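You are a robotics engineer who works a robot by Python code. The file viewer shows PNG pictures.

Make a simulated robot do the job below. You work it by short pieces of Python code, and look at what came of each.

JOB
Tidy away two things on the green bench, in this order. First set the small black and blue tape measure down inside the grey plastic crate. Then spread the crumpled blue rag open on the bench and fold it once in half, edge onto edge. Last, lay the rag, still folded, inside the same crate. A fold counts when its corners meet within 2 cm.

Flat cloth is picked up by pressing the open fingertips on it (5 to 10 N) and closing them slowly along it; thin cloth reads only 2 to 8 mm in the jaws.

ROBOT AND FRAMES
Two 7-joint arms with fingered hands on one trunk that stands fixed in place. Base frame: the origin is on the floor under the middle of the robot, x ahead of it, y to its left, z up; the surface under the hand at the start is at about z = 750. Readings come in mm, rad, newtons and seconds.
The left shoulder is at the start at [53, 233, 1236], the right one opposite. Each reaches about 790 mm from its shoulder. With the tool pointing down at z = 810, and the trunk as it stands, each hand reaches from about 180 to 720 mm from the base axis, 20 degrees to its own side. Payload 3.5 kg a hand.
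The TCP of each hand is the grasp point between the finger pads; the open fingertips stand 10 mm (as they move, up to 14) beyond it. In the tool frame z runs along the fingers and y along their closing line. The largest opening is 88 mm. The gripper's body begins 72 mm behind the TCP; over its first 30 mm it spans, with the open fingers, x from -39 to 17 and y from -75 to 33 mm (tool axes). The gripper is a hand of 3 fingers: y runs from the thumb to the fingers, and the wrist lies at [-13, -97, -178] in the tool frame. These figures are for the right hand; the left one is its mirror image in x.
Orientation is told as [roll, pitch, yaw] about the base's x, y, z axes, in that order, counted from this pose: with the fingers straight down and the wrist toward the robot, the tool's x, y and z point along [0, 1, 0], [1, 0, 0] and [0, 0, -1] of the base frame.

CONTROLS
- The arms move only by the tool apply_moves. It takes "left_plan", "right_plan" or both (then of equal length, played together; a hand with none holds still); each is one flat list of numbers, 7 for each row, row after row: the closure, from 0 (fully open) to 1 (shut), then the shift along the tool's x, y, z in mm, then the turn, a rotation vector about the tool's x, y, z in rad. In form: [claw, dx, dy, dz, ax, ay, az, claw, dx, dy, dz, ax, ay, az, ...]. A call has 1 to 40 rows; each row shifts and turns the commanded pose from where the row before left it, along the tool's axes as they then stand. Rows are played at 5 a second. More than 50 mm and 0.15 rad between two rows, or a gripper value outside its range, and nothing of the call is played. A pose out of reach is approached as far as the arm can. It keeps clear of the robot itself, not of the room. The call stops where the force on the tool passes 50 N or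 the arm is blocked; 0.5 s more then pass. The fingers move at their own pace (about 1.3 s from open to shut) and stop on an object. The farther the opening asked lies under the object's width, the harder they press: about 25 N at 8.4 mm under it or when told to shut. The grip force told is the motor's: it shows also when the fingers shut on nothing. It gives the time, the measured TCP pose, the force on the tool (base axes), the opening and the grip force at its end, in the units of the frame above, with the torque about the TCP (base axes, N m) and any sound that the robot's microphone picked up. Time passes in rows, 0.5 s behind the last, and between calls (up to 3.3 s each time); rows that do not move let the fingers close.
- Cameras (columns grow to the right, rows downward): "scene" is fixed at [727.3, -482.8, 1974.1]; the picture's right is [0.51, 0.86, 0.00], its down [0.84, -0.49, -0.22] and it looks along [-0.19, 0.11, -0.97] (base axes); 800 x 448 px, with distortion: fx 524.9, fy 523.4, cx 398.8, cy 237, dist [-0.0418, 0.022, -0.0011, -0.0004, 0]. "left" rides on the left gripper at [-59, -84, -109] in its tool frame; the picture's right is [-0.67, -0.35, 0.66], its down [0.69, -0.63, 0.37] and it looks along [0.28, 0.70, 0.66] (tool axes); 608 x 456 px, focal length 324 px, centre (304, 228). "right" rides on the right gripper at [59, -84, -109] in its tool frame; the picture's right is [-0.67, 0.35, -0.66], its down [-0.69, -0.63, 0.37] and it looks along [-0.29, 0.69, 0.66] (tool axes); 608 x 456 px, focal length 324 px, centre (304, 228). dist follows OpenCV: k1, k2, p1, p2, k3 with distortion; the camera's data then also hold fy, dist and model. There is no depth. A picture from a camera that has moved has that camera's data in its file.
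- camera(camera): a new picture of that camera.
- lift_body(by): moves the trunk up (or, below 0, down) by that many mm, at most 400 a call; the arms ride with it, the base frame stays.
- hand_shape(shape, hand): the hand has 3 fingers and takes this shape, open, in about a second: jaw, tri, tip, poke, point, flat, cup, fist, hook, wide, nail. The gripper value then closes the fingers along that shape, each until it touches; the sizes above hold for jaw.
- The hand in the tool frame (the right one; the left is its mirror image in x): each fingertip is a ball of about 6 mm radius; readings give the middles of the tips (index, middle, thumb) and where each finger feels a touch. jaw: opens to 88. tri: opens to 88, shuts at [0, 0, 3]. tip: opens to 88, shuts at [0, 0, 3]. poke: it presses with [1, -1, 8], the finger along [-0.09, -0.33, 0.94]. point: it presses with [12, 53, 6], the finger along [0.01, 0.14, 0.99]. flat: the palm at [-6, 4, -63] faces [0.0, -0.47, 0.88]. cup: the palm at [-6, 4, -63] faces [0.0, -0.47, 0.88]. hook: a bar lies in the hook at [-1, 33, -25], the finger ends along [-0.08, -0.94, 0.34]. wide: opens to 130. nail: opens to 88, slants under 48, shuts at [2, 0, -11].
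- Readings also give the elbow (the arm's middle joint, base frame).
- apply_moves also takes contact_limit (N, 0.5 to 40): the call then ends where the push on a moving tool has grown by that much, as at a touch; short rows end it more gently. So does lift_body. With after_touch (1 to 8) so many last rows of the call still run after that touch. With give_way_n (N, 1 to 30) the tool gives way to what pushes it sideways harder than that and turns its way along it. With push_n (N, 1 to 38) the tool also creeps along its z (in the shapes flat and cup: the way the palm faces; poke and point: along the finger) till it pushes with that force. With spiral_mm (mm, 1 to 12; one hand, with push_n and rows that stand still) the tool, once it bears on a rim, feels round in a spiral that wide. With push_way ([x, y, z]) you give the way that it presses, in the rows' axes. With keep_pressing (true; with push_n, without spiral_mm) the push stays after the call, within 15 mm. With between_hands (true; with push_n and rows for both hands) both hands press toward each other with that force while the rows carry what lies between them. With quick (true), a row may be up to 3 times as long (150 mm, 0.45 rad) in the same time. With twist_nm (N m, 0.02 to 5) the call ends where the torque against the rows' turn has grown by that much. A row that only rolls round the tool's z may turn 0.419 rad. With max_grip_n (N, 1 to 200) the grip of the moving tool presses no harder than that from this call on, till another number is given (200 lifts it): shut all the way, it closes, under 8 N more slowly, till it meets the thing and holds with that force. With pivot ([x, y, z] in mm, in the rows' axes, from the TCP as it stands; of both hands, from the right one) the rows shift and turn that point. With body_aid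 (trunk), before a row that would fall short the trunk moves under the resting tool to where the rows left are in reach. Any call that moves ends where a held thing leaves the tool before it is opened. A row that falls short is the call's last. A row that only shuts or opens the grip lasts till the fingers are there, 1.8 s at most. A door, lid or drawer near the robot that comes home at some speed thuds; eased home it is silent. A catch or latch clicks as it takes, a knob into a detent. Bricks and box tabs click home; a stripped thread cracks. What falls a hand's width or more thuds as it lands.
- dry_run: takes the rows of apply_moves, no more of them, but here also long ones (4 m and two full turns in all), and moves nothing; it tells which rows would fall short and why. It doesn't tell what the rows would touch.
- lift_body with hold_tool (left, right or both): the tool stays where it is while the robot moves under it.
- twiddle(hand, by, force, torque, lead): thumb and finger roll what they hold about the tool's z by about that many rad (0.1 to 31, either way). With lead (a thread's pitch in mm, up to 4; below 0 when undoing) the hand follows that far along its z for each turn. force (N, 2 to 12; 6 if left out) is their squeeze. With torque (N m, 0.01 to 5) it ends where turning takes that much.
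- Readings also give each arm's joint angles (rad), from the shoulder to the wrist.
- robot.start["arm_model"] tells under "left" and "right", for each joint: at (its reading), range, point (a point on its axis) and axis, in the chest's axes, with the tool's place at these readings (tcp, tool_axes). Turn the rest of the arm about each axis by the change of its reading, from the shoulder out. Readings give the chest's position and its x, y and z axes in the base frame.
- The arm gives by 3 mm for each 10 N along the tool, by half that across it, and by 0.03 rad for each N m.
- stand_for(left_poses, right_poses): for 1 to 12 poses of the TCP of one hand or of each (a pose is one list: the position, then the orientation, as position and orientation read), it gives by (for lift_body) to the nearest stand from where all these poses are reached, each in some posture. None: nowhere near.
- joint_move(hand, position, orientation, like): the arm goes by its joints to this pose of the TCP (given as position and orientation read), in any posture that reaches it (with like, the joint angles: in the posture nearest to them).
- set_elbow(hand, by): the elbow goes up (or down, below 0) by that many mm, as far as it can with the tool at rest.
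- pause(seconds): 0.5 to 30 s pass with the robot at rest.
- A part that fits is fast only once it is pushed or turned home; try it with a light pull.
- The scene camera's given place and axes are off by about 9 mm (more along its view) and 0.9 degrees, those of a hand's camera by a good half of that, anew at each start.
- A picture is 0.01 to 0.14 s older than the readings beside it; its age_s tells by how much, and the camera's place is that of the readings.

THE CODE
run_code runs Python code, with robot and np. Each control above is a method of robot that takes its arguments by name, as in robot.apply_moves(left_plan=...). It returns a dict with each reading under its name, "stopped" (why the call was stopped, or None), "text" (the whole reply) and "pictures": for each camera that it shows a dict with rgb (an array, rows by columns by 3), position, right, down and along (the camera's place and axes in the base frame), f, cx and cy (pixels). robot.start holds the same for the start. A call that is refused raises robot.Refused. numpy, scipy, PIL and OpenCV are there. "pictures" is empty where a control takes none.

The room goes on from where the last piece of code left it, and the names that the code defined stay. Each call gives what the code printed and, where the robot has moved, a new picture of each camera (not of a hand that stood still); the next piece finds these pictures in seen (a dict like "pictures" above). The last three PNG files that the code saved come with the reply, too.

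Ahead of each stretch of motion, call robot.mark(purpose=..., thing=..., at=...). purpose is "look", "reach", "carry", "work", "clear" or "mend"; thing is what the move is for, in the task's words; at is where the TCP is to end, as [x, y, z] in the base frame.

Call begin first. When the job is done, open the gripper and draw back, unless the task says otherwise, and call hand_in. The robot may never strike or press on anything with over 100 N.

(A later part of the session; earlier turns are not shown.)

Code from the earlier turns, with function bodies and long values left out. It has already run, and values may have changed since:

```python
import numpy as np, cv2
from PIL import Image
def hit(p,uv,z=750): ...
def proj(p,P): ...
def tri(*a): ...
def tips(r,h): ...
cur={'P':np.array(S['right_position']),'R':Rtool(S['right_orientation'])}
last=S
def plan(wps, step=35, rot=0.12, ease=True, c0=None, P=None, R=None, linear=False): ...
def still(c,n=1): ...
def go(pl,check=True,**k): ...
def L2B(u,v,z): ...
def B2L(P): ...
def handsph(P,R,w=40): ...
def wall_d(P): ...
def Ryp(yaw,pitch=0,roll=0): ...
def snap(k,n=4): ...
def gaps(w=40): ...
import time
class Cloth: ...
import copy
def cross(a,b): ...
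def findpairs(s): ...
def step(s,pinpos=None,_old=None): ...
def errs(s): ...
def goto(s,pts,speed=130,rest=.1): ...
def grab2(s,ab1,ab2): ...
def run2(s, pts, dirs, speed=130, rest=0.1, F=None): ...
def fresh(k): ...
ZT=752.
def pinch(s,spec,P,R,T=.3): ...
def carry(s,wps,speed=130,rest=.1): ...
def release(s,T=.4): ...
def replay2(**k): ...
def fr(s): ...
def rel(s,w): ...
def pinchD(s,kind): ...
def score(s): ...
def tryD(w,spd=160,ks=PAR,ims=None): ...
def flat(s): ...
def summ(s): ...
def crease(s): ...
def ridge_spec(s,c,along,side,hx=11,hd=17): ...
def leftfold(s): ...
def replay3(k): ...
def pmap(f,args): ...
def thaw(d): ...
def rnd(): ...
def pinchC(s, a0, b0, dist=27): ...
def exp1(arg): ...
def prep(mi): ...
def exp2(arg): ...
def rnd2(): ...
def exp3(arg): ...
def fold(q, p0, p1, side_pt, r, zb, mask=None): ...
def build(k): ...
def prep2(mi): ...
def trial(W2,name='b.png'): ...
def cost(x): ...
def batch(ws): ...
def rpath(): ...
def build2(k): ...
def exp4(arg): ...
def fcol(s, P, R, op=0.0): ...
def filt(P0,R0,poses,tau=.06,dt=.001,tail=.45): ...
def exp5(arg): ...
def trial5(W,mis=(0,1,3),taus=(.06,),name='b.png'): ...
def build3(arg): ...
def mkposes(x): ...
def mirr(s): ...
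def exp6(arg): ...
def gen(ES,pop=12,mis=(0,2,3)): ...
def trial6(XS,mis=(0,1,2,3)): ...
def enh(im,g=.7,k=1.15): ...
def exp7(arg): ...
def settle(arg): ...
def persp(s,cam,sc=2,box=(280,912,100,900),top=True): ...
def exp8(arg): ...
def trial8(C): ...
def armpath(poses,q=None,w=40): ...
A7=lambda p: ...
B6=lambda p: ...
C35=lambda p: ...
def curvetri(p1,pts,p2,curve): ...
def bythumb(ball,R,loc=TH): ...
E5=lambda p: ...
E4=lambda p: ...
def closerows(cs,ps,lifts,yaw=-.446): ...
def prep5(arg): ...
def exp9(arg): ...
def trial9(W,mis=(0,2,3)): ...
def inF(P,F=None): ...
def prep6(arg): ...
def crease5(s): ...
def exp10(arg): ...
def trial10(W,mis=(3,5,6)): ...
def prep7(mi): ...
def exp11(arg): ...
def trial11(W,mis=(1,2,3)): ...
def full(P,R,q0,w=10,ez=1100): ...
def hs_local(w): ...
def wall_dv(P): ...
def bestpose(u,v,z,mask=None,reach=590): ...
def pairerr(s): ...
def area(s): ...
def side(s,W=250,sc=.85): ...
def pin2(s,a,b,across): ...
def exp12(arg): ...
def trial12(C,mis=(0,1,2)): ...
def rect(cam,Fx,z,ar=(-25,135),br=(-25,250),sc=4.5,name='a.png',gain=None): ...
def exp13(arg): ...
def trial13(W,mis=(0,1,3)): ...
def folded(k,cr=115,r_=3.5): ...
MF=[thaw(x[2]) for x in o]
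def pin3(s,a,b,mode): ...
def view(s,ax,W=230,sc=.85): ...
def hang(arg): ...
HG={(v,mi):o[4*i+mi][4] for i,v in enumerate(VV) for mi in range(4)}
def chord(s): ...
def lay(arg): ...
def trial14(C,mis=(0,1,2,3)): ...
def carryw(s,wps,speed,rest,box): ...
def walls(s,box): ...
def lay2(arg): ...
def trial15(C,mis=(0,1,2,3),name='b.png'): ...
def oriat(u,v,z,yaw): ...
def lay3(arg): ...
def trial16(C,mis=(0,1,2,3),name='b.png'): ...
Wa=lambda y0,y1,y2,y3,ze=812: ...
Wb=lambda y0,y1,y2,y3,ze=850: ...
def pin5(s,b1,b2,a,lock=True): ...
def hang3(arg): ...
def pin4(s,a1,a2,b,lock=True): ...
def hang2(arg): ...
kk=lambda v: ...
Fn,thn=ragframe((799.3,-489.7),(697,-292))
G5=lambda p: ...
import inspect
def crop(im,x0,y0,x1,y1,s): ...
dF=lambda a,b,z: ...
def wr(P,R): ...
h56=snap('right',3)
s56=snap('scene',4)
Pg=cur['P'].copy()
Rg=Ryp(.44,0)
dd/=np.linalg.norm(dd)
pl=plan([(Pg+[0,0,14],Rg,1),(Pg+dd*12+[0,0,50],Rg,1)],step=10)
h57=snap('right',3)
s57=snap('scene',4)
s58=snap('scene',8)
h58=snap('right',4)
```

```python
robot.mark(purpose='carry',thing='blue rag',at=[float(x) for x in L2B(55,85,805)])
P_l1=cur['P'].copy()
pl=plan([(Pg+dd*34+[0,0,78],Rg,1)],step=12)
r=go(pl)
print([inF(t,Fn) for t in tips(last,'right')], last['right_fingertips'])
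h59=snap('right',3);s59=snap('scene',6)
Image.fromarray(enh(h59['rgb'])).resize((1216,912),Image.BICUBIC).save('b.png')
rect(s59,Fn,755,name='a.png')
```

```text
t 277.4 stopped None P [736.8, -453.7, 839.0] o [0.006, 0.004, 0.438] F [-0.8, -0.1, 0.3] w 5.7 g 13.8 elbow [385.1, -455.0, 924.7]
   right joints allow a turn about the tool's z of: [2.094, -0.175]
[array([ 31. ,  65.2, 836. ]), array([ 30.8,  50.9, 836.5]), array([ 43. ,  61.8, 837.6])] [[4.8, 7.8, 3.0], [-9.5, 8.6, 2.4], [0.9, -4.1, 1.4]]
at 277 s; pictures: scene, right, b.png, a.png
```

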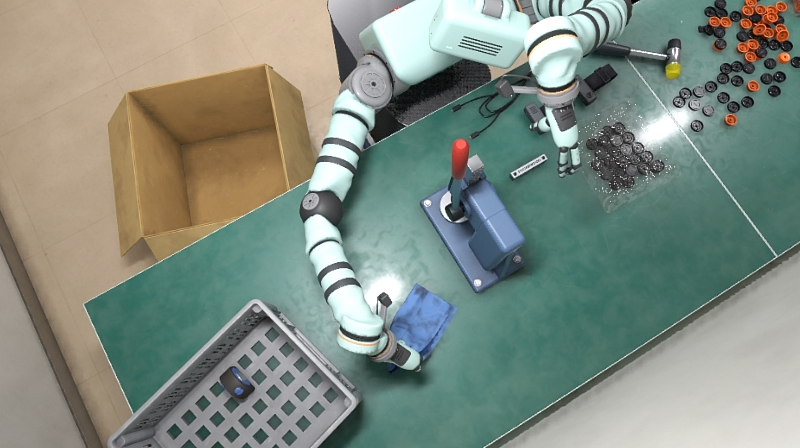

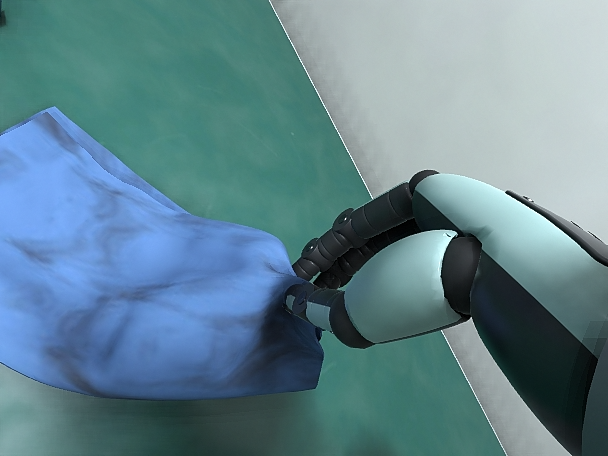

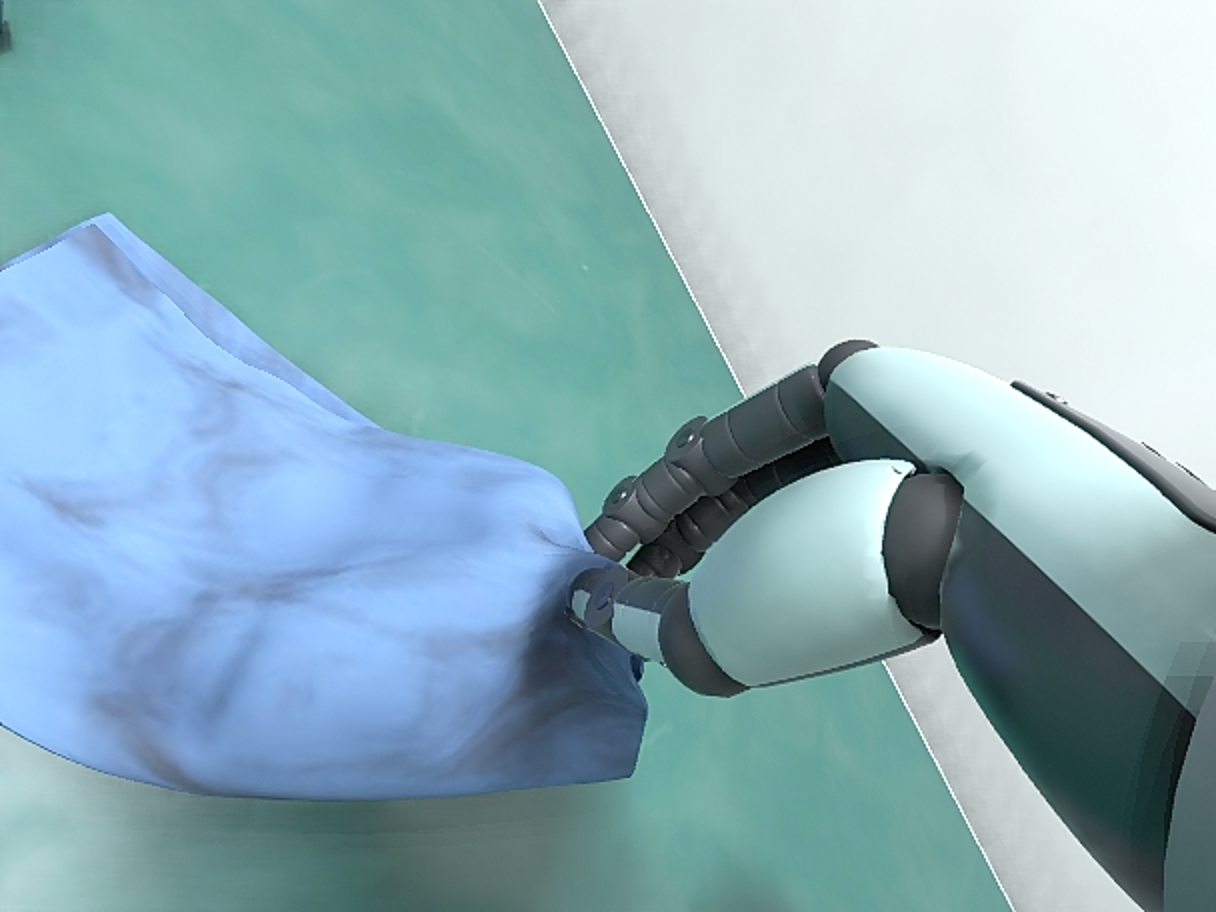

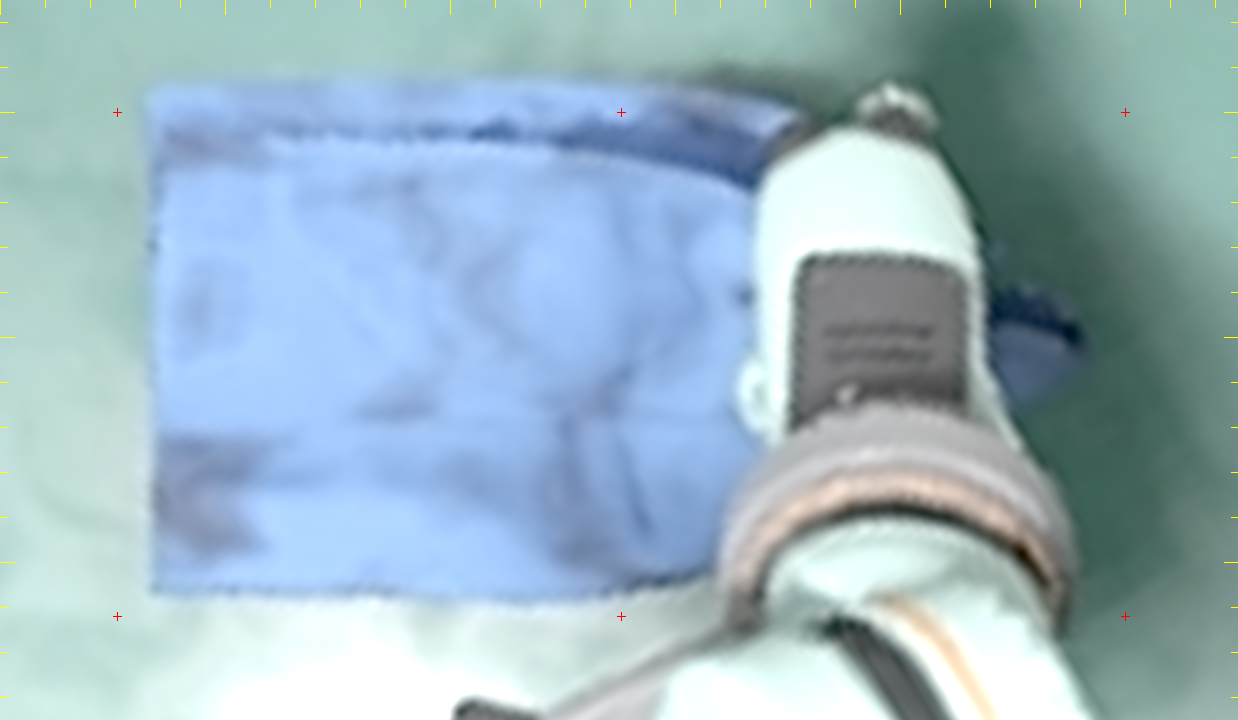

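```python
robot.mark(purpose='carry',thing='blue rag',at=[float(x) for x in L2B(55,85,805)])
pl=plan([(Pg+dd*85+[0,0,143],Rg,1),(Pg+dd*146+[0,0,190],Rg,1),(Pg+dd*165+[0,0,240],Ryp(.42,0),1),(Pg+dd*160+[0,0,270],Ryp(.40,-.03),1)],step=24)
print(gaps());ap,q_=armpath(plan.poses);print([x[1:3] for x in ap],ap[-1],q_)
r=go(pl)
print([inF(t,Fn) for t in tips(last,'right')], last['right_fingertips'])
h60=snap('right',3);s60=snap('scene',6)
Image.fromarray(enh(h60['rgb'])).resize((1216,912),Image.BICUBIC).save('b.png')
Image.fromarray(crop(s60['rgb'],330,230,510,390,6)).save('a.png')
```

```text
[75, 93, 113, 133, 135, 117, 101, 90, 81, 76, 77, 80]
[(175, 101), (181, 122), (186, 139), (184, 151), (177, 160), (166, 165), (154, 170), (144, 176), (135, 182), (130, 189), (131, 196), (133, 200)] (np.float64(0.0), 133, 200, [367, -450, 1001]) [ 2.2  1.4 -0.8  1.2  2.3 -2.1  0.7]
t 281.0 stopped None P [654.5, -355.4, 1027.5] o [0.001, -0.025, 0.403] F [0.3, 0.0, -0.9] w 5.7 g 13.9 elbow [364.7, -448.7, 1003.8]
   right joints allow a turn about the tool's z of: [2.094, -0.698]
[array([  58.7,  190. , 1024.7]), array([  59. ,  175.7, 1025.3]), array([  70.9,  187. , 1026. ])] [[4.8, 7.8, 3.0], [-9.5, 8.6, 2.4], [0.9, -4.1, 1.4]]
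at 284 s; pictures: scene, right, b.png, a.png
```

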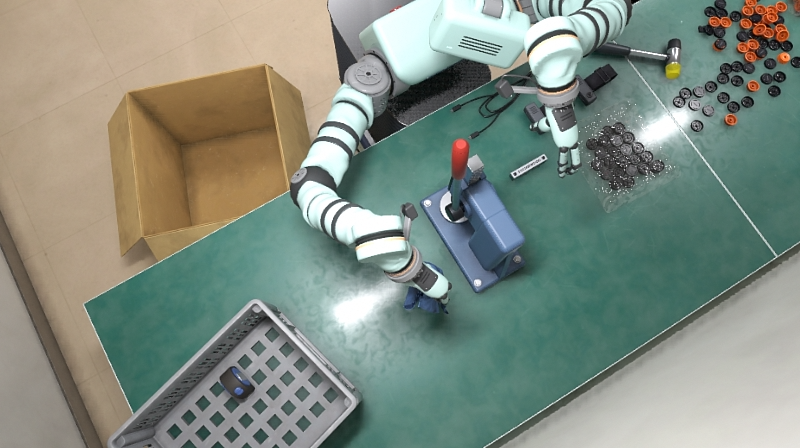

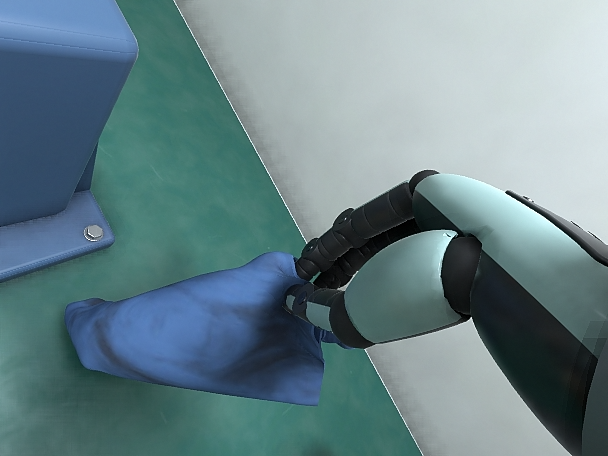

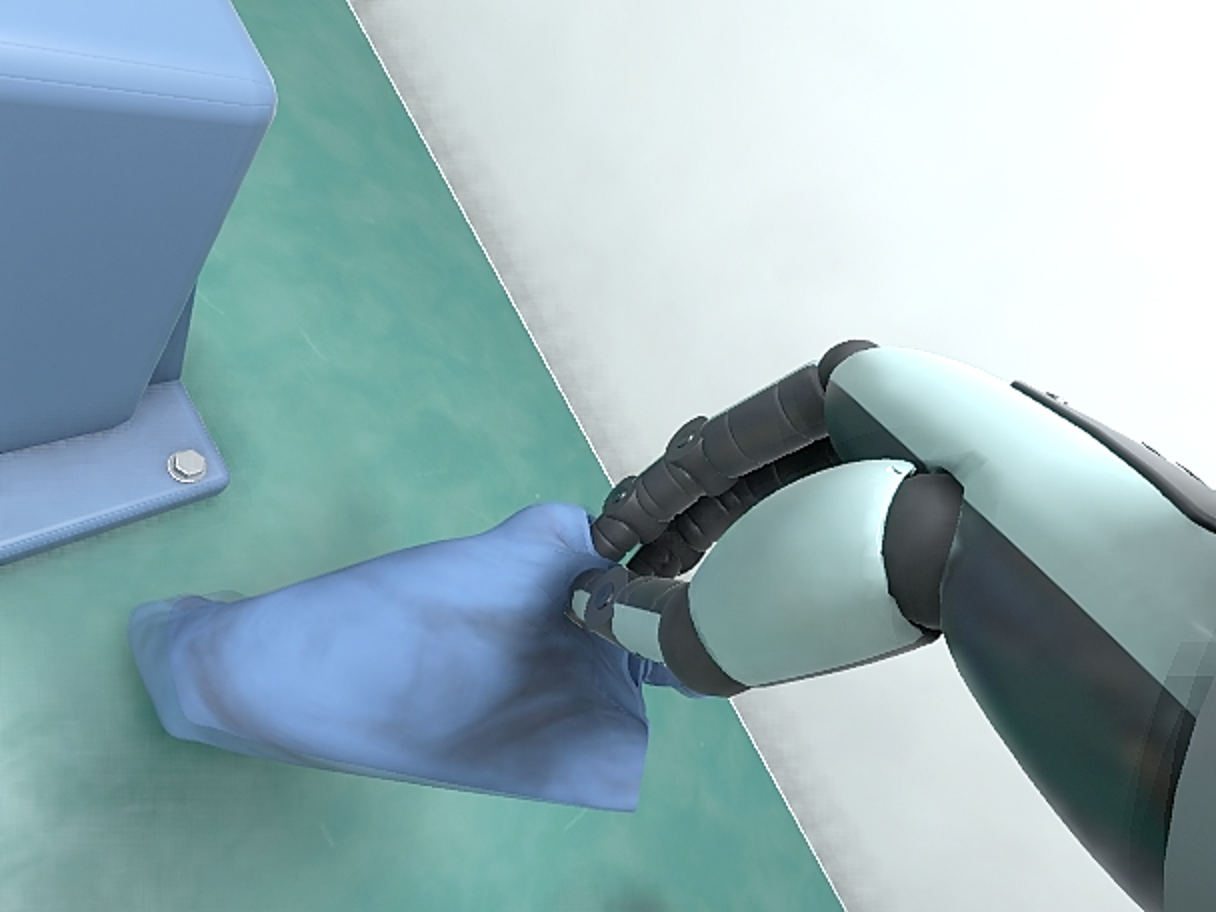

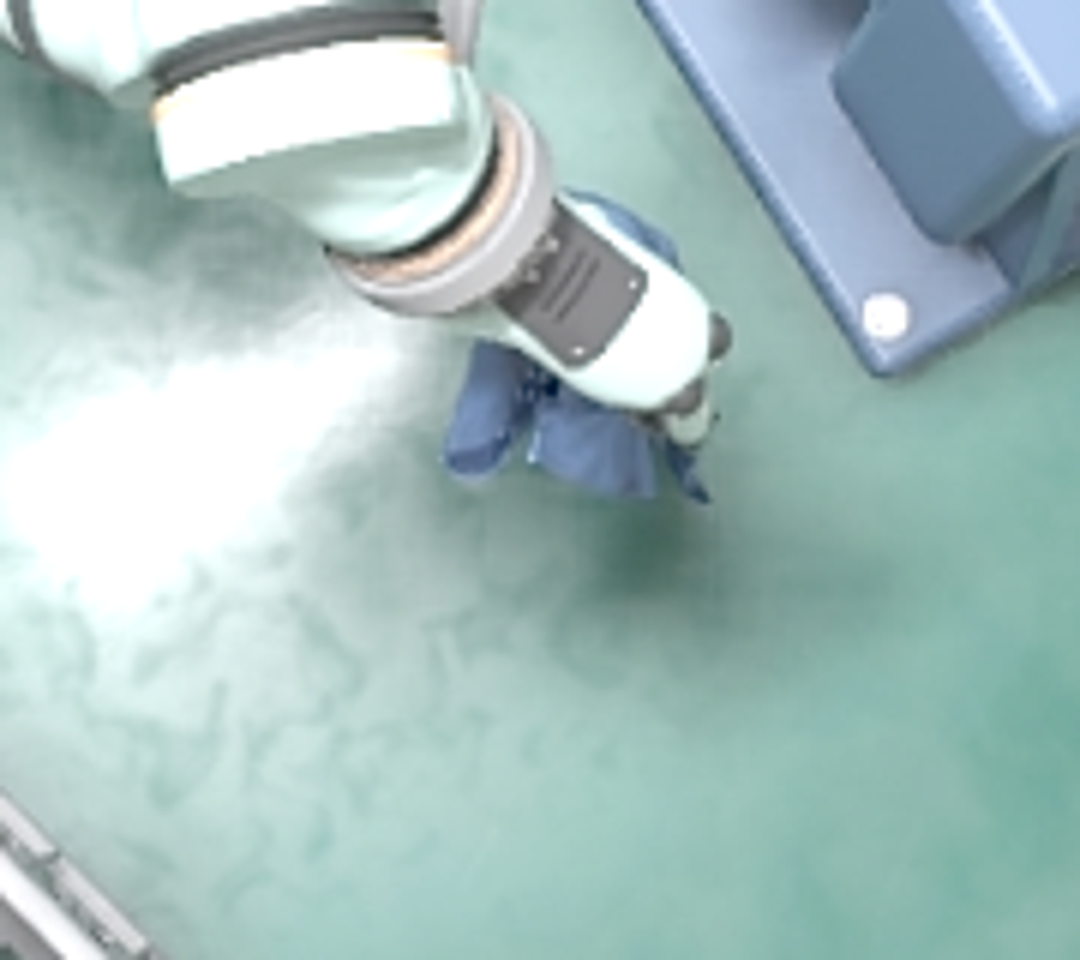

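```python
h61=snap('right',4);s61=snap('scene',10)
Image.fromarray(crop(h61['rgb'],40,220,400,440,4)).save('b.png')
c_=np.array(Image.fromarray(s61['rgb'][250:330,385:465]).resize((1120,1120),Image.BICUBIC)).astype(float)
Image.fromarray(np.clip((c_/255)**.75*255*1.5,0,255).astype('u1')).save('a.png')
c_=np.array(Image.fromarray(h61['rgb'][290:380,295:385]).resize((1080,1080),Image.BICUBIC)).astype(float)
Image.fromarray(np.clip((c_/255)**.7*255*1.6,0,255).astype('u1')).save('c.png')
print(proj(s61,cur['P']),proj(s61,cur['P']-[0,0,100]),proj(s61,cur['P']-[0,0,200]))
print(proj(h61,[cur['P']-[0,0,k] for k in (0,50,100,150,200,250,275)]))
```

```text
[[432. 287.]] [[428.4 293.6]] [[425.4 299.1]]
[[299.7 293.5]
 [241.1 316.2]
 [200.1 332. ]
 [169.8 343.7]
 [146.5 352.7]
 [128.  359.8]
 [120.1 362.9]]
at 284 s; pictures: b.png, a.png, c.png
```

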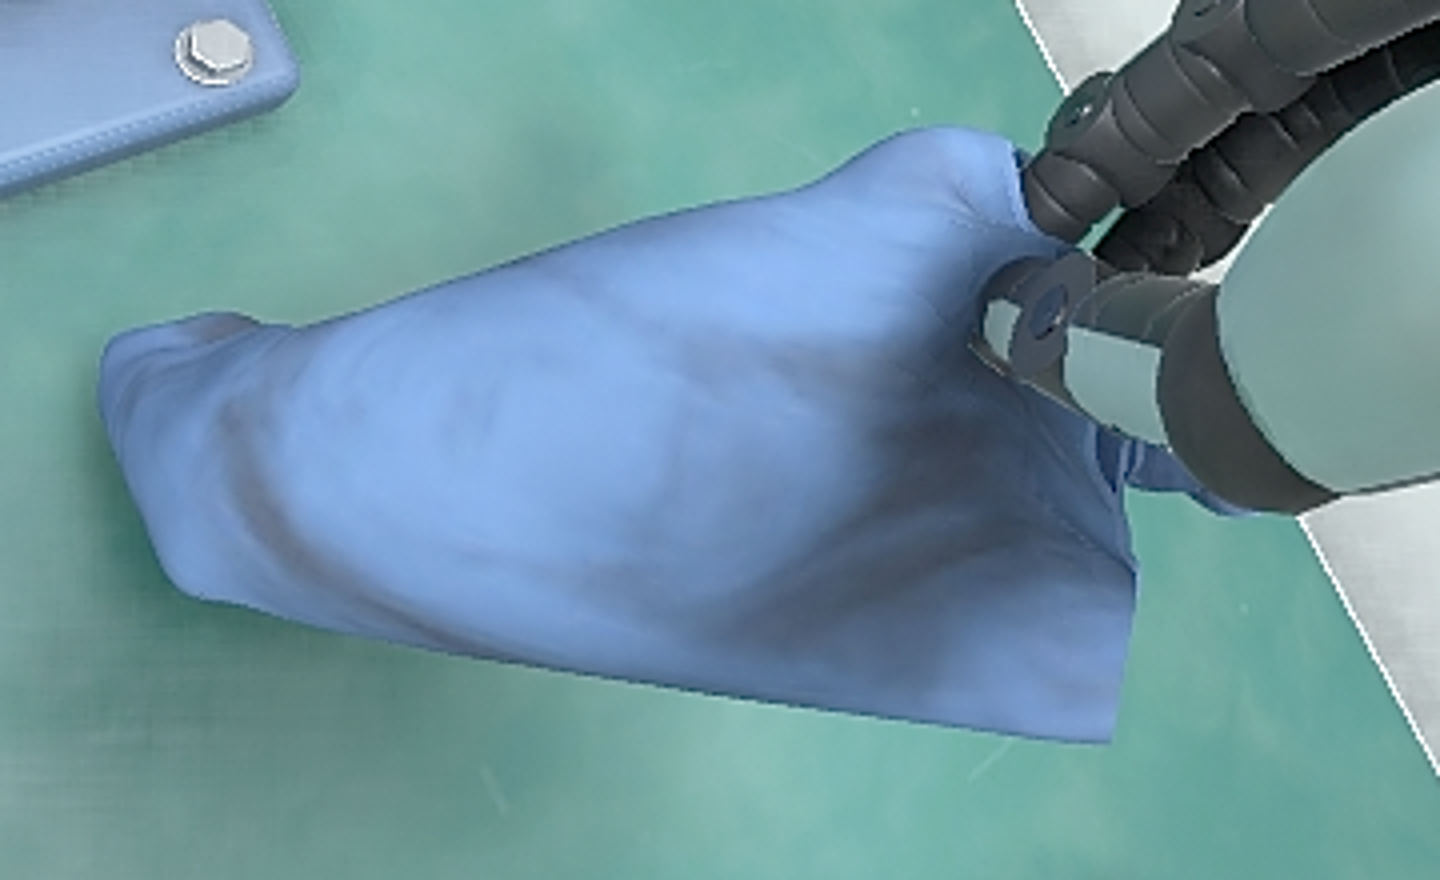

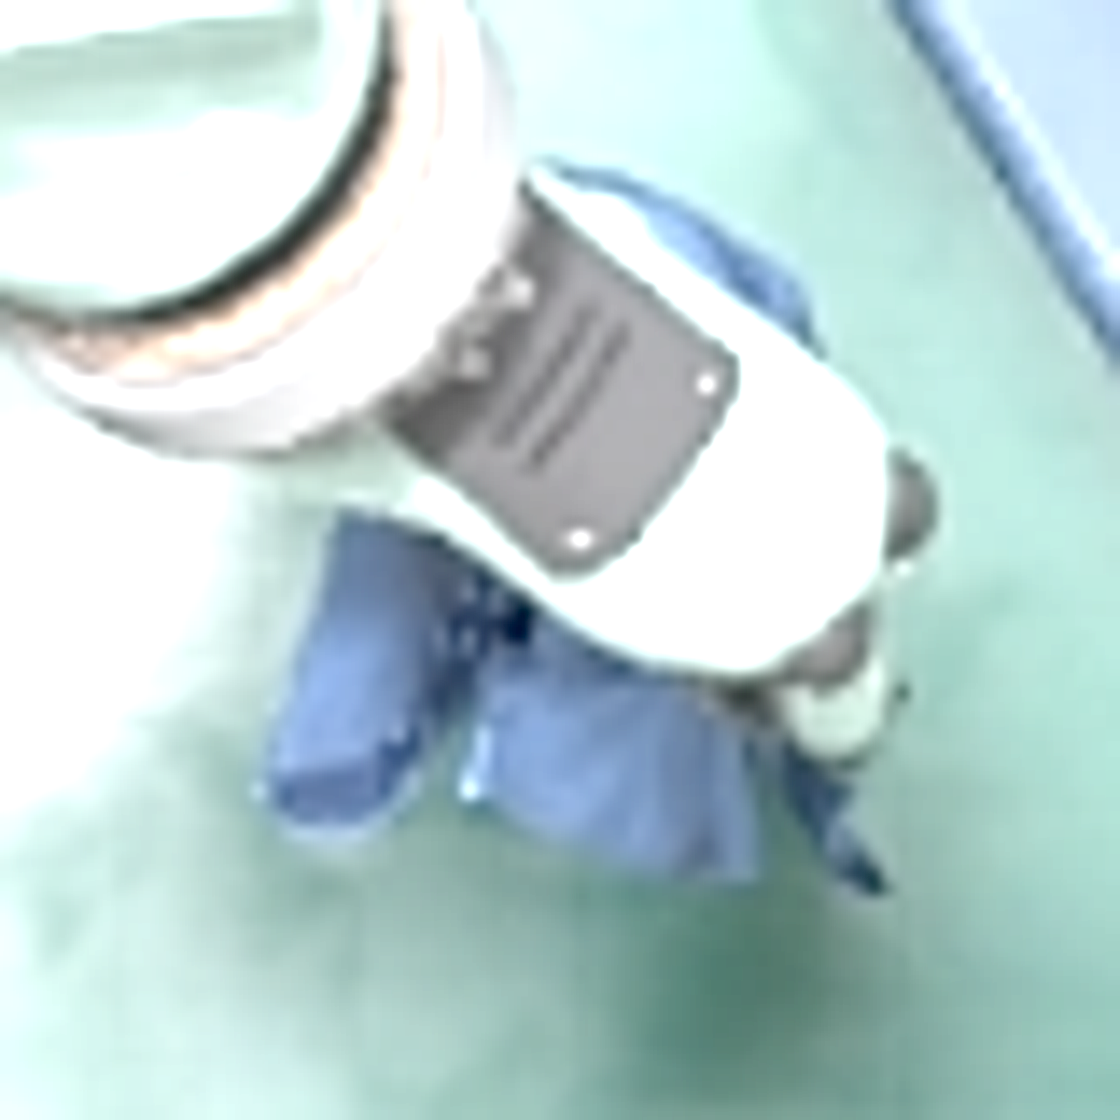

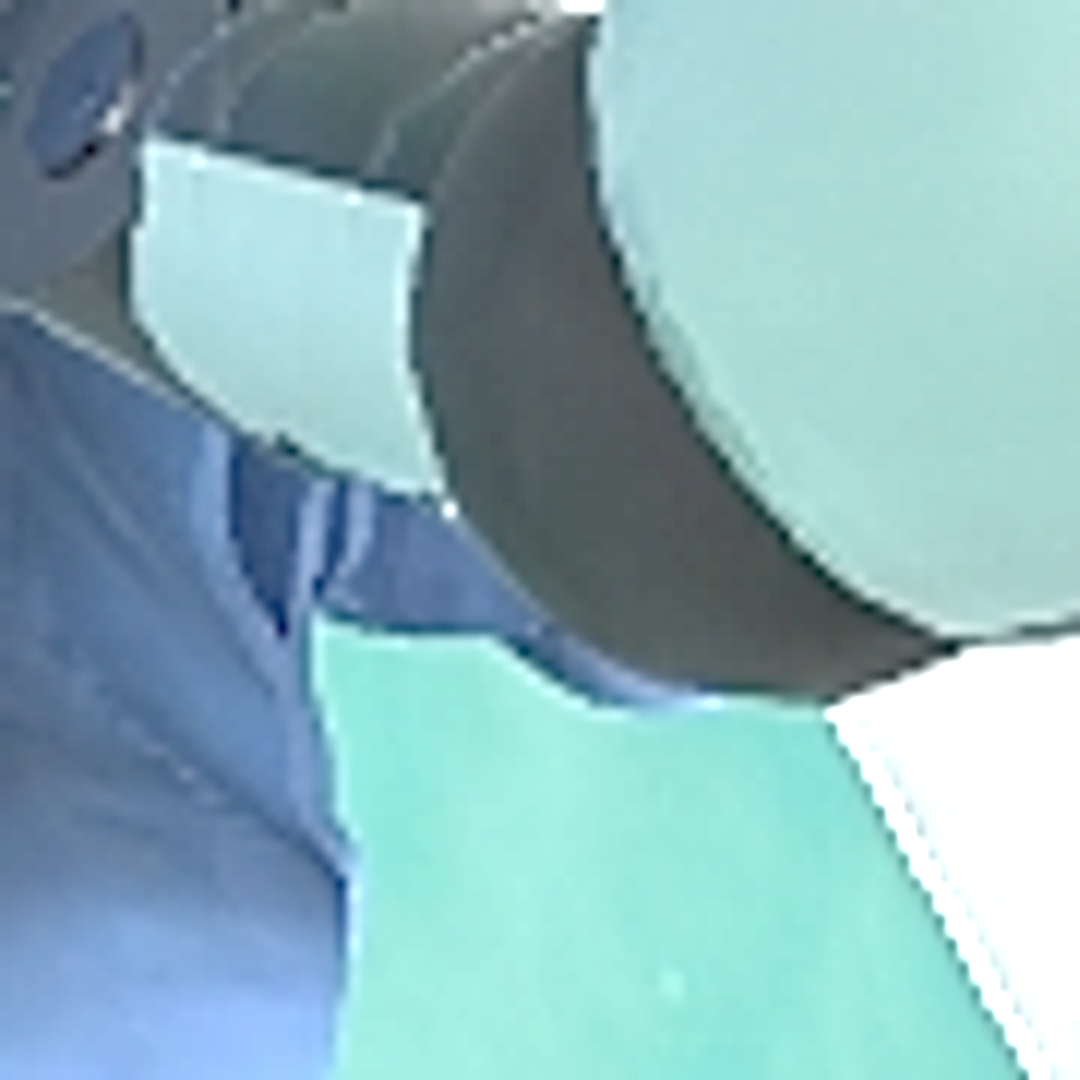

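```python
Tl=lambda X:np.round(cur['R'].T@(X-cur['P']),0)
sc=lambda x,y:(385+x/14-.5,250+y/14-.5)
X,e=tri((s61,sc(265,795)),(h61,(317.5,405.5)));print('crease corner',Tl(X),e)
X,e=tri((s61,sc(380,750)),(h61,(324,362.5)));print('kink',Tl(X),e)
X,e=tri((s61,sc(470,790)),(h61,(349,349)));print('flap1',Tl(X),e)
for nm,p in (('f1',sc(470,790)),('f2',sc(755,875)),('pt',sc(885,890)),('pt0',sc(790,760)),('L1',sc(545,160)),('L2',sc(790,280)),('L3',sc(820,350))):
    print(nm,[(Tl(hit(s61,p,cur['P'][2]-k)).astype(int).tolist(),proj(h61,hit(s61,p,cur['P'][2]-k))[0].round().astype(int).tolist()) for k in (0,30,100,200)])
for nm,p in (('b1',(65,315)),('b2',(87,368)),('b3',(92,298)),('b4',(70,304)),('top',(275,252))):
    print(nm,[(Tl(hit(h61,p,cur['P'][2]-k)).astype(int).tolist(),((proj(s61,hit(h61,p,cur['P'][2]-k))[0]-[384.5,249.5])*14).round().astype(int).tolist()) for k in ((0,10,20) if nm=='top' else (120,150,180,210,240))])
print(list(HG.keys())[:40])
```

```text
crease corner [-56. -23.  31.] [0.9, 0.9]
kink [-42. -11.  18.] [3.4, 3.4]
flap1 [-42.  -0.   5.] [0.1, 0.1]
f1 [([-43, 0, 0], [358, 348]), ([-40, -2, 30], [312, 354]), ([-33, -5, 100], [234, 363]), ([-22, -9, 200], [163, 372])]
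f2 [([-30, 36, 1], [357, 279]), ([-27, 36, 31], [317, 288]), ([-18, 35, 101], [246, 304]), ([-6, 34, 201], [180, 320])]
pt [([-22, 50, 1], [354, 252]), ([-18, 51, 31], [315, 263]), ([-9, 51, 101], [247, 281]), ([4, 52, 201], [183, 298])]
pt0 [([-15, 31, 1], [338, 268]), ([-11, 30, 31], [297, 279]), ([-2, 30, 101], [227, 296]), ([11, 28, 201], [161, 313])]
L1 [([30, -41, -1], [201, 328]), ([36, -43, 29], [153, 338]), ([48, -50, 99], [77, 353]), ([67, -58, 199], [14, 366])]
L2 [([36, -6, 0], [237, 249]), ([42, -7, 30], [194, 264]), ([55, -11, 100], [122, 288]), ([74, -16, 200], [60, 309])]
L3 [([31, 3, 0], [255, 244]), ([36, 2, 30], [212, 259]), ([49, -1, 100], [141, 283]), ([67, -5, 200], [78, 304])]
b1 [([66, -34, 119], [694, 149]), ([67, -28, 149], [721, 210]), ([68, -21, 180], [747, 268]), ([68, -15, 210], [771, 323]), ([69, -8, 240], [794, 375])]
b2 [([38, -49, 119], [498, 245]), ([34, -45, 149], [505, 316]), ([31, -40, 179], [511, 383]), ([28, -36, 209], [517, 447]), ([25, -31, 239], [523, 508])]
b3 [([63, -19, 120], [766, 229]), ([63, -10, 150], [800, 298]), ([63, -2, 180], [832, 364]), ([63, 7, 210], [863, 427]), ([63, 16, 241], [893, 486])]
b4 [([69, -28, 119], [737, 159]), ([70, -21, 150], [768, 221]), ([71, -14, 180], [798, 280]), ([72, -6, 210], [826, 336]), ([73, 1, 240], [853, 389])]
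top [([21, 8, 0], [806, 432]), ([17, 16, 10], [837, 505]), ([13, 25, 21], [867, 576])]
[((42, 26, 'x'), 0), ((42, 26, 'x'), 1), ((42, 26, 'x'), 2), ((42, 26, 'x'), 3), ((28, 14, 'x'), 0), ((28, 14, 'x'), 1), ((28, 14, 'x'), 2), ((28, 14, 'x'), 3), ((38, 28, 'd'), 0), ((38, 28, 'd'), 1), ((38, 28, 'd'), 2), ((38, 28, 'd'), 3), ((60, 14, 'l'), 0), ((60, 14, 'l'), 1), ((60, 14, 'l'), 2), ((60, 14, 'l'), 3), ((44, 14, 'l'), 0), ((44, 14, 'l'), 1), ((44, 14, 'l'), 2), ((44, 14, 'l'), 3), ((28, 14, 'l'), 0), ((28, 14, 'l'), 1), ((28, 14, 'l'), 2), ((28, 14, 'l'), 3), ((44, 27, 'l'), 0), ((44, 27, 'l'), 1), ((44, 27, 'l'), 2), ((44, 27, 'l'), 3), ((56, 27, 'l'), 0), ((56, 27, 'l'), 1), ((56, 27, 'l'), 2), ((56, 27, 'l'), 3), ((70, 14, 'l'), 0), ((70, 14, 'l'), 1), ((70, 14, 'l'), 2), ((70, 14, 'l'), 3), ((56, 14, 'x'), 0), ((56, 14, 'x'), 1), ((56, 14, 'x'), 2), ((56, 14, 'x'), 3)]
at 284 s; pictures: none, as the robot has not moved
```

```python
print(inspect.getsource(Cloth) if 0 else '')
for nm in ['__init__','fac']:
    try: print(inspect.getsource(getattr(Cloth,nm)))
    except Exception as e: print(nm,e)
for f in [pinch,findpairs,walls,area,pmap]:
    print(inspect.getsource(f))
print([k for k in HG if k[1]==0])
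def camrender(s,cam,Pw,Rw,size):
    # model state -> world by matching the tool pose
    X=(s.x+[0,0,ZT]-s.P)@s.R@Rw.T+Pw
    uv=proj(cam,X);im=np.full(size+(3,),(70,130,110),'u1');nn=cross(X[s.T[:,1]]-X[s.T[:,0]],X[s.T[:,2]]-X[s.T[:,0]]);nn/=np.linalg.norm(nn,axis=1)[:,None]
    dv=X[s.T].mean(1)-cam['position']
    for t in np.argsort(-np.linalg.norm(dv,axis=1)):
        f_=nn[t]@dv[t]>0;sh=.4+.6*abs(nn[t]@np.array([-.3,.5,.8]))
        cv2.fillConvexPoly(im,uv[s.T[t]].round().astype(np.int32),tuple(float(v*sh) for v in ((110,160,255) if f_ else (255,190,120))))
    for k,i in zip('BCAD',(0,s.N-1,s.N*(s.N-1),-1)): cv2.putText(im,k,(int(uv[i,0]),int(uv[i,1])),0,.4,(255,0,0),1)
    return im
ims=[]
for mi in range(4):
    s=thaw(HG[((13,53,'x',26,0),mi)]);T_=(s.x+[0,0,ZT]-s.P)@s.R;X=T_.reshape(s.N,s.N,3)
    print(mi,s.N,'B',X[0,0].round(),'A',X[-1,0].round(),'C',X[0,-1].round(),'D',X[-1,-1].round(),'cr0',X[s.N//2,0].round(),'cr1',X[s.N//2,-1].round())
    ims.append(camrender(s,h61,cur['P'],cur['R'],(456,608))[200:456,20:420])
Image.fromarray(np.vstack([np.hstack(ims[:2]),np.hstack(ims[2:]),np.hstack([enh(h61['rgb'])[200:456,20:420]]*2)])).save('a.png')
```

```text
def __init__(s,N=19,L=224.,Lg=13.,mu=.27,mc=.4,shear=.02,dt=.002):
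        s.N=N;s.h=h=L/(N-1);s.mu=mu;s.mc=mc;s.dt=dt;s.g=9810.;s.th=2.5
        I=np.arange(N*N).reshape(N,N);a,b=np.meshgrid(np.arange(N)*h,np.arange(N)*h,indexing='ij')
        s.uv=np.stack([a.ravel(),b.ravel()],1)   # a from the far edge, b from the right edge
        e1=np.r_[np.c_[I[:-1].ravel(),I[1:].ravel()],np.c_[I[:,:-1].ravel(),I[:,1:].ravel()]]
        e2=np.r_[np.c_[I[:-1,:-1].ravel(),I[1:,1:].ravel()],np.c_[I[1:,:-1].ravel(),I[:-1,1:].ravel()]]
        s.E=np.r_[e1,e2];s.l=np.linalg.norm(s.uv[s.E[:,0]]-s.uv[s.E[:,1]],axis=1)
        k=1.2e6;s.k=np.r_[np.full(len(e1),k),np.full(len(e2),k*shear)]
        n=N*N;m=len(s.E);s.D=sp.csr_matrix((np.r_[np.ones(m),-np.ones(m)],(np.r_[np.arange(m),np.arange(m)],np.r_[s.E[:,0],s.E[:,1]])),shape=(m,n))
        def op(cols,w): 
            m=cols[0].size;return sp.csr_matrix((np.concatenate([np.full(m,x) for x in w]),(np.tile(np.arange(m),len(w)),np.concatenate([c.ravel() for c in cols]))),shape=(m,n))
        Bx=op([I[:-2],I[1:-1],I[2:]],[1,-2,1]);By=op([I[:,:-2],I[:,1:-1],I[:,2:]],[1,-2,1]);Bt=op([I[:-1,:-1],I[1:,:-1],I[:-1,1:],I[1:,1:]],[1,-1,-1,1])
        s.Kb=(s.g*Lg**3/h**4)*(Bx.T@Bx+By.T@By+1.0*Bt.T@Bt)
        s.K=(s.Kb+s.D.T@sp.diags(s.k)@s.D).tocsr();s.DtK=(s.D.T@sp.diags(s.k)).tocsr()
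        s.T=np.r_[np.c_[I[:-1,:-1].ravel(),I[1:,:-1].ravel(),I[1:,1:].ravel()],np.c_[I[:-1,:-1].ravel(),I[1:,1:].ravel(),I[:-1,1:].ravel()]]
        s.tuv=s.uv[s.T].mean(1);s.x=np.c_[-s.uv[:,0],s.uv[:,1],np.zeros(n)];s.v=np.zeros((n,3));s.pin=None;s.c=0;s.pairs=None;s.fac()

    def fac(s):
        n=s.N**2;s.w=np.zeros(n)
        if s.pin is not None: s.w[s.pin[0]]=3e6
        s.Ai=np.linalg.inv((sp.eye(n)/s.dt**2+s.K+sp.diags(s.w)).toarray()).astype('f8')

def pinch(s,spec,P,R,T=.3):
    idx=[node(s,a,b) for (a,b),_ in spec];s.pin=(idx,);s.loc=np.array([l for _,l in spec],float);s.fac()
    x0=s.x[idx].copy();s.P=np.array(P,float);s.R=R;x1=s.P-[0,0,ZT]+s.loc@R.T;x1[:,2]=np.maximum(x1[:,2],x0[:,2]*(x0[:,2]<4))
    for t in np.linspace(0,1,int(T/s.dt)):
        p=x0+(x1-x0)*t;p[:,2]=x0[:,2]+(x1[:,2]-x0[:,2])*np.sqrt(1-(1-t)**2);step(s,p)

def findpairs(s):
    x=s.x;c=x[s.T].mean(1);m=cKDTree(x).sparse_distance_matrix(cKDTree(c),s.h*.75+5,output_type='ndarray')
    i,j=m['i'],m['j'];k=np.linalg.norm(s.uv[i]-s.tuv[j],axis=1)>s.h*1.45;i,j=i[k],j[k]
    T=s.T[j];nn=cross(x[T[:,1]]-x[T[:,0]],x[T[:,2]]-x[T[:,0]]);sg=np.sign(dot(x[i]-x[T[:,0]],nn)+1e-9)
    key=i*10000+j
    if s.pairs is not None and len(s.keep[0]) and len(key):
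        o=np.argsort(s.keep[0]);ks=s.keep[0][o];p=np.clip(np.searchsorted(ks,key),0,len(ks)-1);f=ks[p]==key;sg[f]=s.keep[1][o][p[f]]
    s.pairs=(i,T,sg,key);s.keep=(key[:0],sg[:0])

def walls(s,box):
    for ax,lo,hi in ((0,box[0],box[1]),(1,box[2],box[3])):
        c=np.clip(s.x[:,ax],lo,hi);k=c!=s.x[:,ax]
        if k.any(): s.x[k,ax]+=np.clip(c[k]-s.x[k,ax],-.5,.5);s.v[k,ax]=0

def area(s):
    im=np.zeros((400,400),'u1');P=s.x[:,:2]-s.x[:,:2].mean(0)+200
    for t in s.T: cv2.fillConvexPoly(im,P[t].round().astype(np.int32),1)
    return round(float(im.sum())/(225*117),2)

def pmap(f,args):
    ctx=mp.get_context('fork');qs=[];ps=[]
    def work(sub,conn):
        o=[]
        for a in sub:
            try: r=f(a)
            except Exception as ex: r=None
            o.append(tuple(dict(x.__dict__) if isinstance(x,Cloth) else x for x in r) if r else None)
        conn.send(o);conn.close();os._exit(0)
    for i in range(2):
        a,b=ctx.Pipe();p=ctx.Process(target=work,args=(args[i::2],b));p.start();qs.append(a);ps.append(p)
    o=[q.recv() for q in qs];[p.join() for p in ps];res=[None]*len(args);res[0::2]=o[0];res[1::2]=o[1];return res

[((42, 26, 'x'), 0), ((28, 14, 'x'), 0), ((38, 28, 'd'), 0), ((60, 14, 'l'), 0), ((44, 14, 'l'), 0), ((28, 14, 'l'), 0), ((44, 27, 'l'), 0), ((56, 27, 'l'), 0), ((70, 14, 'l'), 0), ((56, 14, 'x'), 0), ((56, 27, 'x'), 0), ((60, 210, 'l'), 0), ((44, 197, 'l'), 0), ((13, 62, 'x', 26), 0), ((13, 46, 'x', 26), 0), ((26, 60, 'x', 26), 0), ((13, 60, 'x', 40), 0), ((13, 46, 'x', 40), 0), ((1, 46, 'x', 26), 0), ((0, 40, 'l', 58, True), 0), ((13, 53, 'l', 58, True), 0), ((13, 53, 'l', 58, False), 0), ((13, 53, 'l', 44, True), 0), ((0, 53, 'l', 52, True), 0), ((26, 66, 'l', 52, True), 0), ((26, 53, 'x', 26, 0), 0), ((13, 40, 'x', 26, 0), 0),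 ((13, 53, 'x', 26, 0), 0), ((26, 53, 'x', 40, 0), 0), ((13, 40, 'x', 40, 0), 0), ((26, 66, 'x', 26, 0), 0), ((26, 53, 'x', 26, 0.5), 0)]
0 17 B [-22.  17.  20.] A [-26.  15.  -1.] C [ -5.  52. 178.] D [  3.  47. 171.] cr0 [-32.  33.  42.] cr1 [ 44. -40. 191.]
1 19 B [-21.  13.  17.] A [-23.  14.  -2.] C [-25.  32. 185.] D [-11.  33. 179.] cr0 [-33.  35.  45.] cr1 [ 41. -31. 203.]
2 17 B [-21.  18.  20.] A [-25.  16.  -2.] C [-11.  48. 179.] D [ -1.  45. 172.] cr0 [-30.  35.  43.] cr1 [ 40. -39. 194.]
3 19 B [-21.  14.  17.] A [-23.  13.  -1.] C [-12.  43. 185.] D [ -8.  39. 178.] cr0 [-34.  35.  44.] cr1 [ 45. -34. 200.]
at 284 s; pictures: a.png
```

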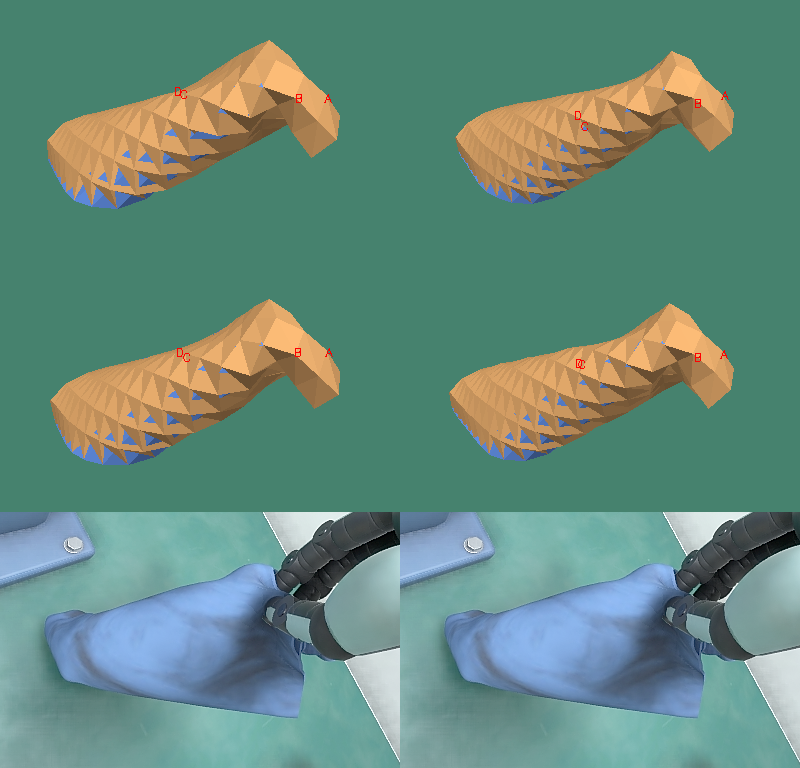

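```python
def tape_d(P):
    u,v,z=B2L(P);return np.linalg.norm([max(23-u,0,u-91),max(125-v,0,v-161),max(z-833,0)])
def tgap(P,R,w=10): return round(min(tape_d(p)-r for p,r in handsph(P,R,w)))
def hgap(P,R,w=10):
    d=[wall_d(p)-r for p,r in handsph(P,R,w)];return round(min(d)),int(np.argmin(d))
for u,v,z in ((120,-20,1148),(130,30,1148),(140,62,1135),(170,66,1080),(200,66,1010),(215,64,965)):
    print((u,v,z),{y:[round(wr(L2B(u,v,z),Ryp(y,p))) for p in (-.2,-.4,-.6,-.8)] for y in (-.5,-.75)})
for w in [(215,64,965,-.72),(185,52,935,-.72),(150,42,905,-.75),(115,38,865,-.9),(85,38,830,-1.0),(65,60,818,-1.2),(55,85,812,-1.3),(55,85,805,-1.5)]:
    p,r_,g=oriat(*w);P=L2B(*w[:3]);R=Ryp(w[3],p,r_);print(w,round(p,2),round(r_,2),round(g),round(wr(P,R)),hgap(P,R),tgap(P,R))
print(last['right_joint angles'],last['right_elbow'],last['chest position'] if 'chest position' in last else [k for k in last])
```

```text
(120, -20, 1148) {-0.5: [620, 581, 543, 509], -0.75: [613, 573, 534, 498]}
(130, 30, 1148) {-0.5: [657, 619, 582, 549], -0.75: [650, 609, 571, 537]}
(140, 62, 1135) {-0.5: [676, 638, 602, 570], -0.75: [668, 628, 590, 557]}
(170, 66, 1080) {-0.5: [659, 621, 587, 557], -0.75: [652, 612, 576, 546]}
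(200, 66, 1010) {-0.5: [638, 601, 569, 543], -0.75: [632, 594, 560, 533]}
(215, 64, 965) {-0.5: [626, 590, 559, 535], -0.75: [620, 583, 551, 527]}
(215, 64, 965, -0.72) -0.4 -0.0 20 583 (54, 11) 177
(185, 52, 935, -0.72) -0.2 -0.0 19 584 (47, 8) 140
(150, 42, 905, -0.75) -0.0 -0.0 15 588 (28, 8) 104
(115, 38, 865, -0.9) 0.2 0.5 14 581 (14, 8) 64
(85, 38, 830, -1.0) 0.4 0.3 9 600 (9, 2) 31
(65, 60, 818, -1.2) 0.2 0.1 12 575 (3, 2) 22
(55, 85, 812, -1.3) 0.1 -0.0 4 581 (4, 6) 3
(55, 85, 805, -1.5) 0.1 -0.0 13 585 (11, 2) 4
[2.187, 1.408, -0.763, 1.197, 2.314, -2.101, 0.691] [364.7, -448.7, 1003.8] [122.1, -1.5, 900.3]
at 284 s; pictures: none, as the robot has not moved
```

```python
def Fm(P): 
    a,b,z=inF(P,Fn);return np.array([-a,b,z])
print(ZT,[ (m.N,round(m.h,1),m.mu,m.mc) for m in MF])
def pin5(s,a1,a2,b,which):
    pin4(s,a1,a2,b)
    idx=np.array(s.pin[0]);top=s.uv[idx,0]>118
    keep=top if which=='top' else np.ones(len(idx),bool)
    s.pin=(list(idx[keep]),);s.loc=s.loc[keep];s.fac()
def replay(arg):
    mi,which=arg;s=copy.deepcopy(MF[mi]);pin5(s,13,56,28,which);P=s.P.copy();R=s.R;d=np.array([-.23,.97,0]);out=[]
    for wps,sp_ in (([(P+[0,0,12],R),(P+d*12+[0,0,46],R)],60),([(P+d*34+[0,0,78],R)],60),([(P+d*85+[0,0,143],R),(P+d*146+[0,0,190],R),(P+d*165+[0,0,240],R),(P+d*160+[0,0,267],R)],130)):
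        carry(s,wps,sp_,.1)
        for k in range(120 if sp_<100 else 400): step(s,s.P-[0,0,ZT]+s.loc@s.R.T);s.v*=.985
        out.append(copy.deepcopy(s))
    return tuple(out)
t=time.time();RP=pmap(replay,[(0,'top'),(0,'both'),(3,'top'),(3,'both')]);print(time.time()-t)
cams=[(h58,P_l1),(h59,Pg+dd*34+[0,0,78]),(h61,cur['P'])]
rows=[]
for o in RP:
    rows.append(np.hstack([camrender(thaw(d),c,P_,cur['R'] if k==2 else Rg,(456,608))[20:456,0:420] for k,(d,(c,P_)) in enumerate(zip(o,cams))]))
rows.append(np.hstack([enh(c['rgb'])[20:456,0:420] for c,_ in cams]))
Image.fromarray(np.vstack([rows[0],rows[1],rows[4]])).save('a.png');Image.fromarray(np.vstack([rows[2],rows[3],rows[4]])).save('b.png')
for o in RP:
    for d in o:
        s=thaw(d);T_=(s.x+[0,0,ZT]-s.P)@s.R;X=T_.reshape(s.N,s.N,3)
        print('B',X[0,0].round(),'A',X[-1,0].round(),'C',X[0,-1].round(),'D',X[-1,-1].round(),'cr0',X[s.N//2,0].round(),'cr1',X[s.N//2,-1].round())
    print()
```

```text
752.0 [(17, 14.0, 0.27, 0.9), (19, 12.4, 0.27, 0.9), (17, 14.0, 0.27, 0.8), (19, 12.4, 0.27, 0.8)]
57.289186239242554
B [-21.   3.  19.] A [-21.  20.   1.] C [174.  39.  51.] D [173.  23.  49.] cr0 [-37. -12.  51.] cr1 [169. -73.  51.]
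B [-22.   6.  18.] A [-21.  20.  -0.] C [152.  44.  83.] D [151.  28.  81.] cr0 [-33.  20.  53.] cr1 [147. -68.  83.]
B [-26.  -1.  14.] A [-21.  18.   2.] C [-32.  34. 191.] D [-24.  46. 169.] cr0 [-51.   5.  52.] cr1 [ 51. -13. 198.]

B [-24.   5.  22.] A [-25.  17.  -2.] C [173.  39.  51.] D [172.  23.  49.] cr0 [-36.  -9.  51.] cr1 [168. -73.  51.]
B [-23.  14.  21.] A [-25.  16.  -2.] C [150.  44.  83.] D [149.  28.  81.] cr0 [-32.  24.  49.] cr1 [146. -68.  83.]
B [-21.  19.  19.] A [-26.  15.  -1.] C [-10.  52. 178.] D [ -3.  48. 170.] cr0 [-33.  33.  41.] cr1 [ 45. -38. 192.]

B [-19.  -0.  17.] A [-18.  18.   1.] C [181.  32.  51.] D [180.  21.  49.] cr0 [-41. -26.  51.] cr1 [171. -79.  51.]
B [-33.  65.  83.] A [-24.  12.   0.] C [161.  37.  83.] D [159.  26.  81.] cr0 [-45.  -2.  63.] cr1 [149. -75.  83.]
B [-26.   0. 187.] A [-24.  11.  -0.] C [  8. -27. 272.] D [ 15.  47. 179.] cr0 [-21. -11.  76.] cr1 [ 52.   5. 206.]

B [-20.  11.  20.] A [-22.  14.  -0.] C [177.  34.  51.] D [177.  23.  49.] cr0 [-38. -19.  51.] cr1 [171. -78.  51.]
B [-20.  12.  19.] A [-23.  13.  -0.] C [156.  39.  83.] D [155.  28.  81.] cr0 [-30.  19.  57.] cr1 [149. -73.  83.]
B [-21.  14.  18.] A [-23.  13.  -1.] C [-24.  32. 185.] D [-15.  34. 177.] cr0 [-33.  36.  45.] cr1 [ 39. -30. 201.]
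at 284 s; pictures: a.png, b.png
```

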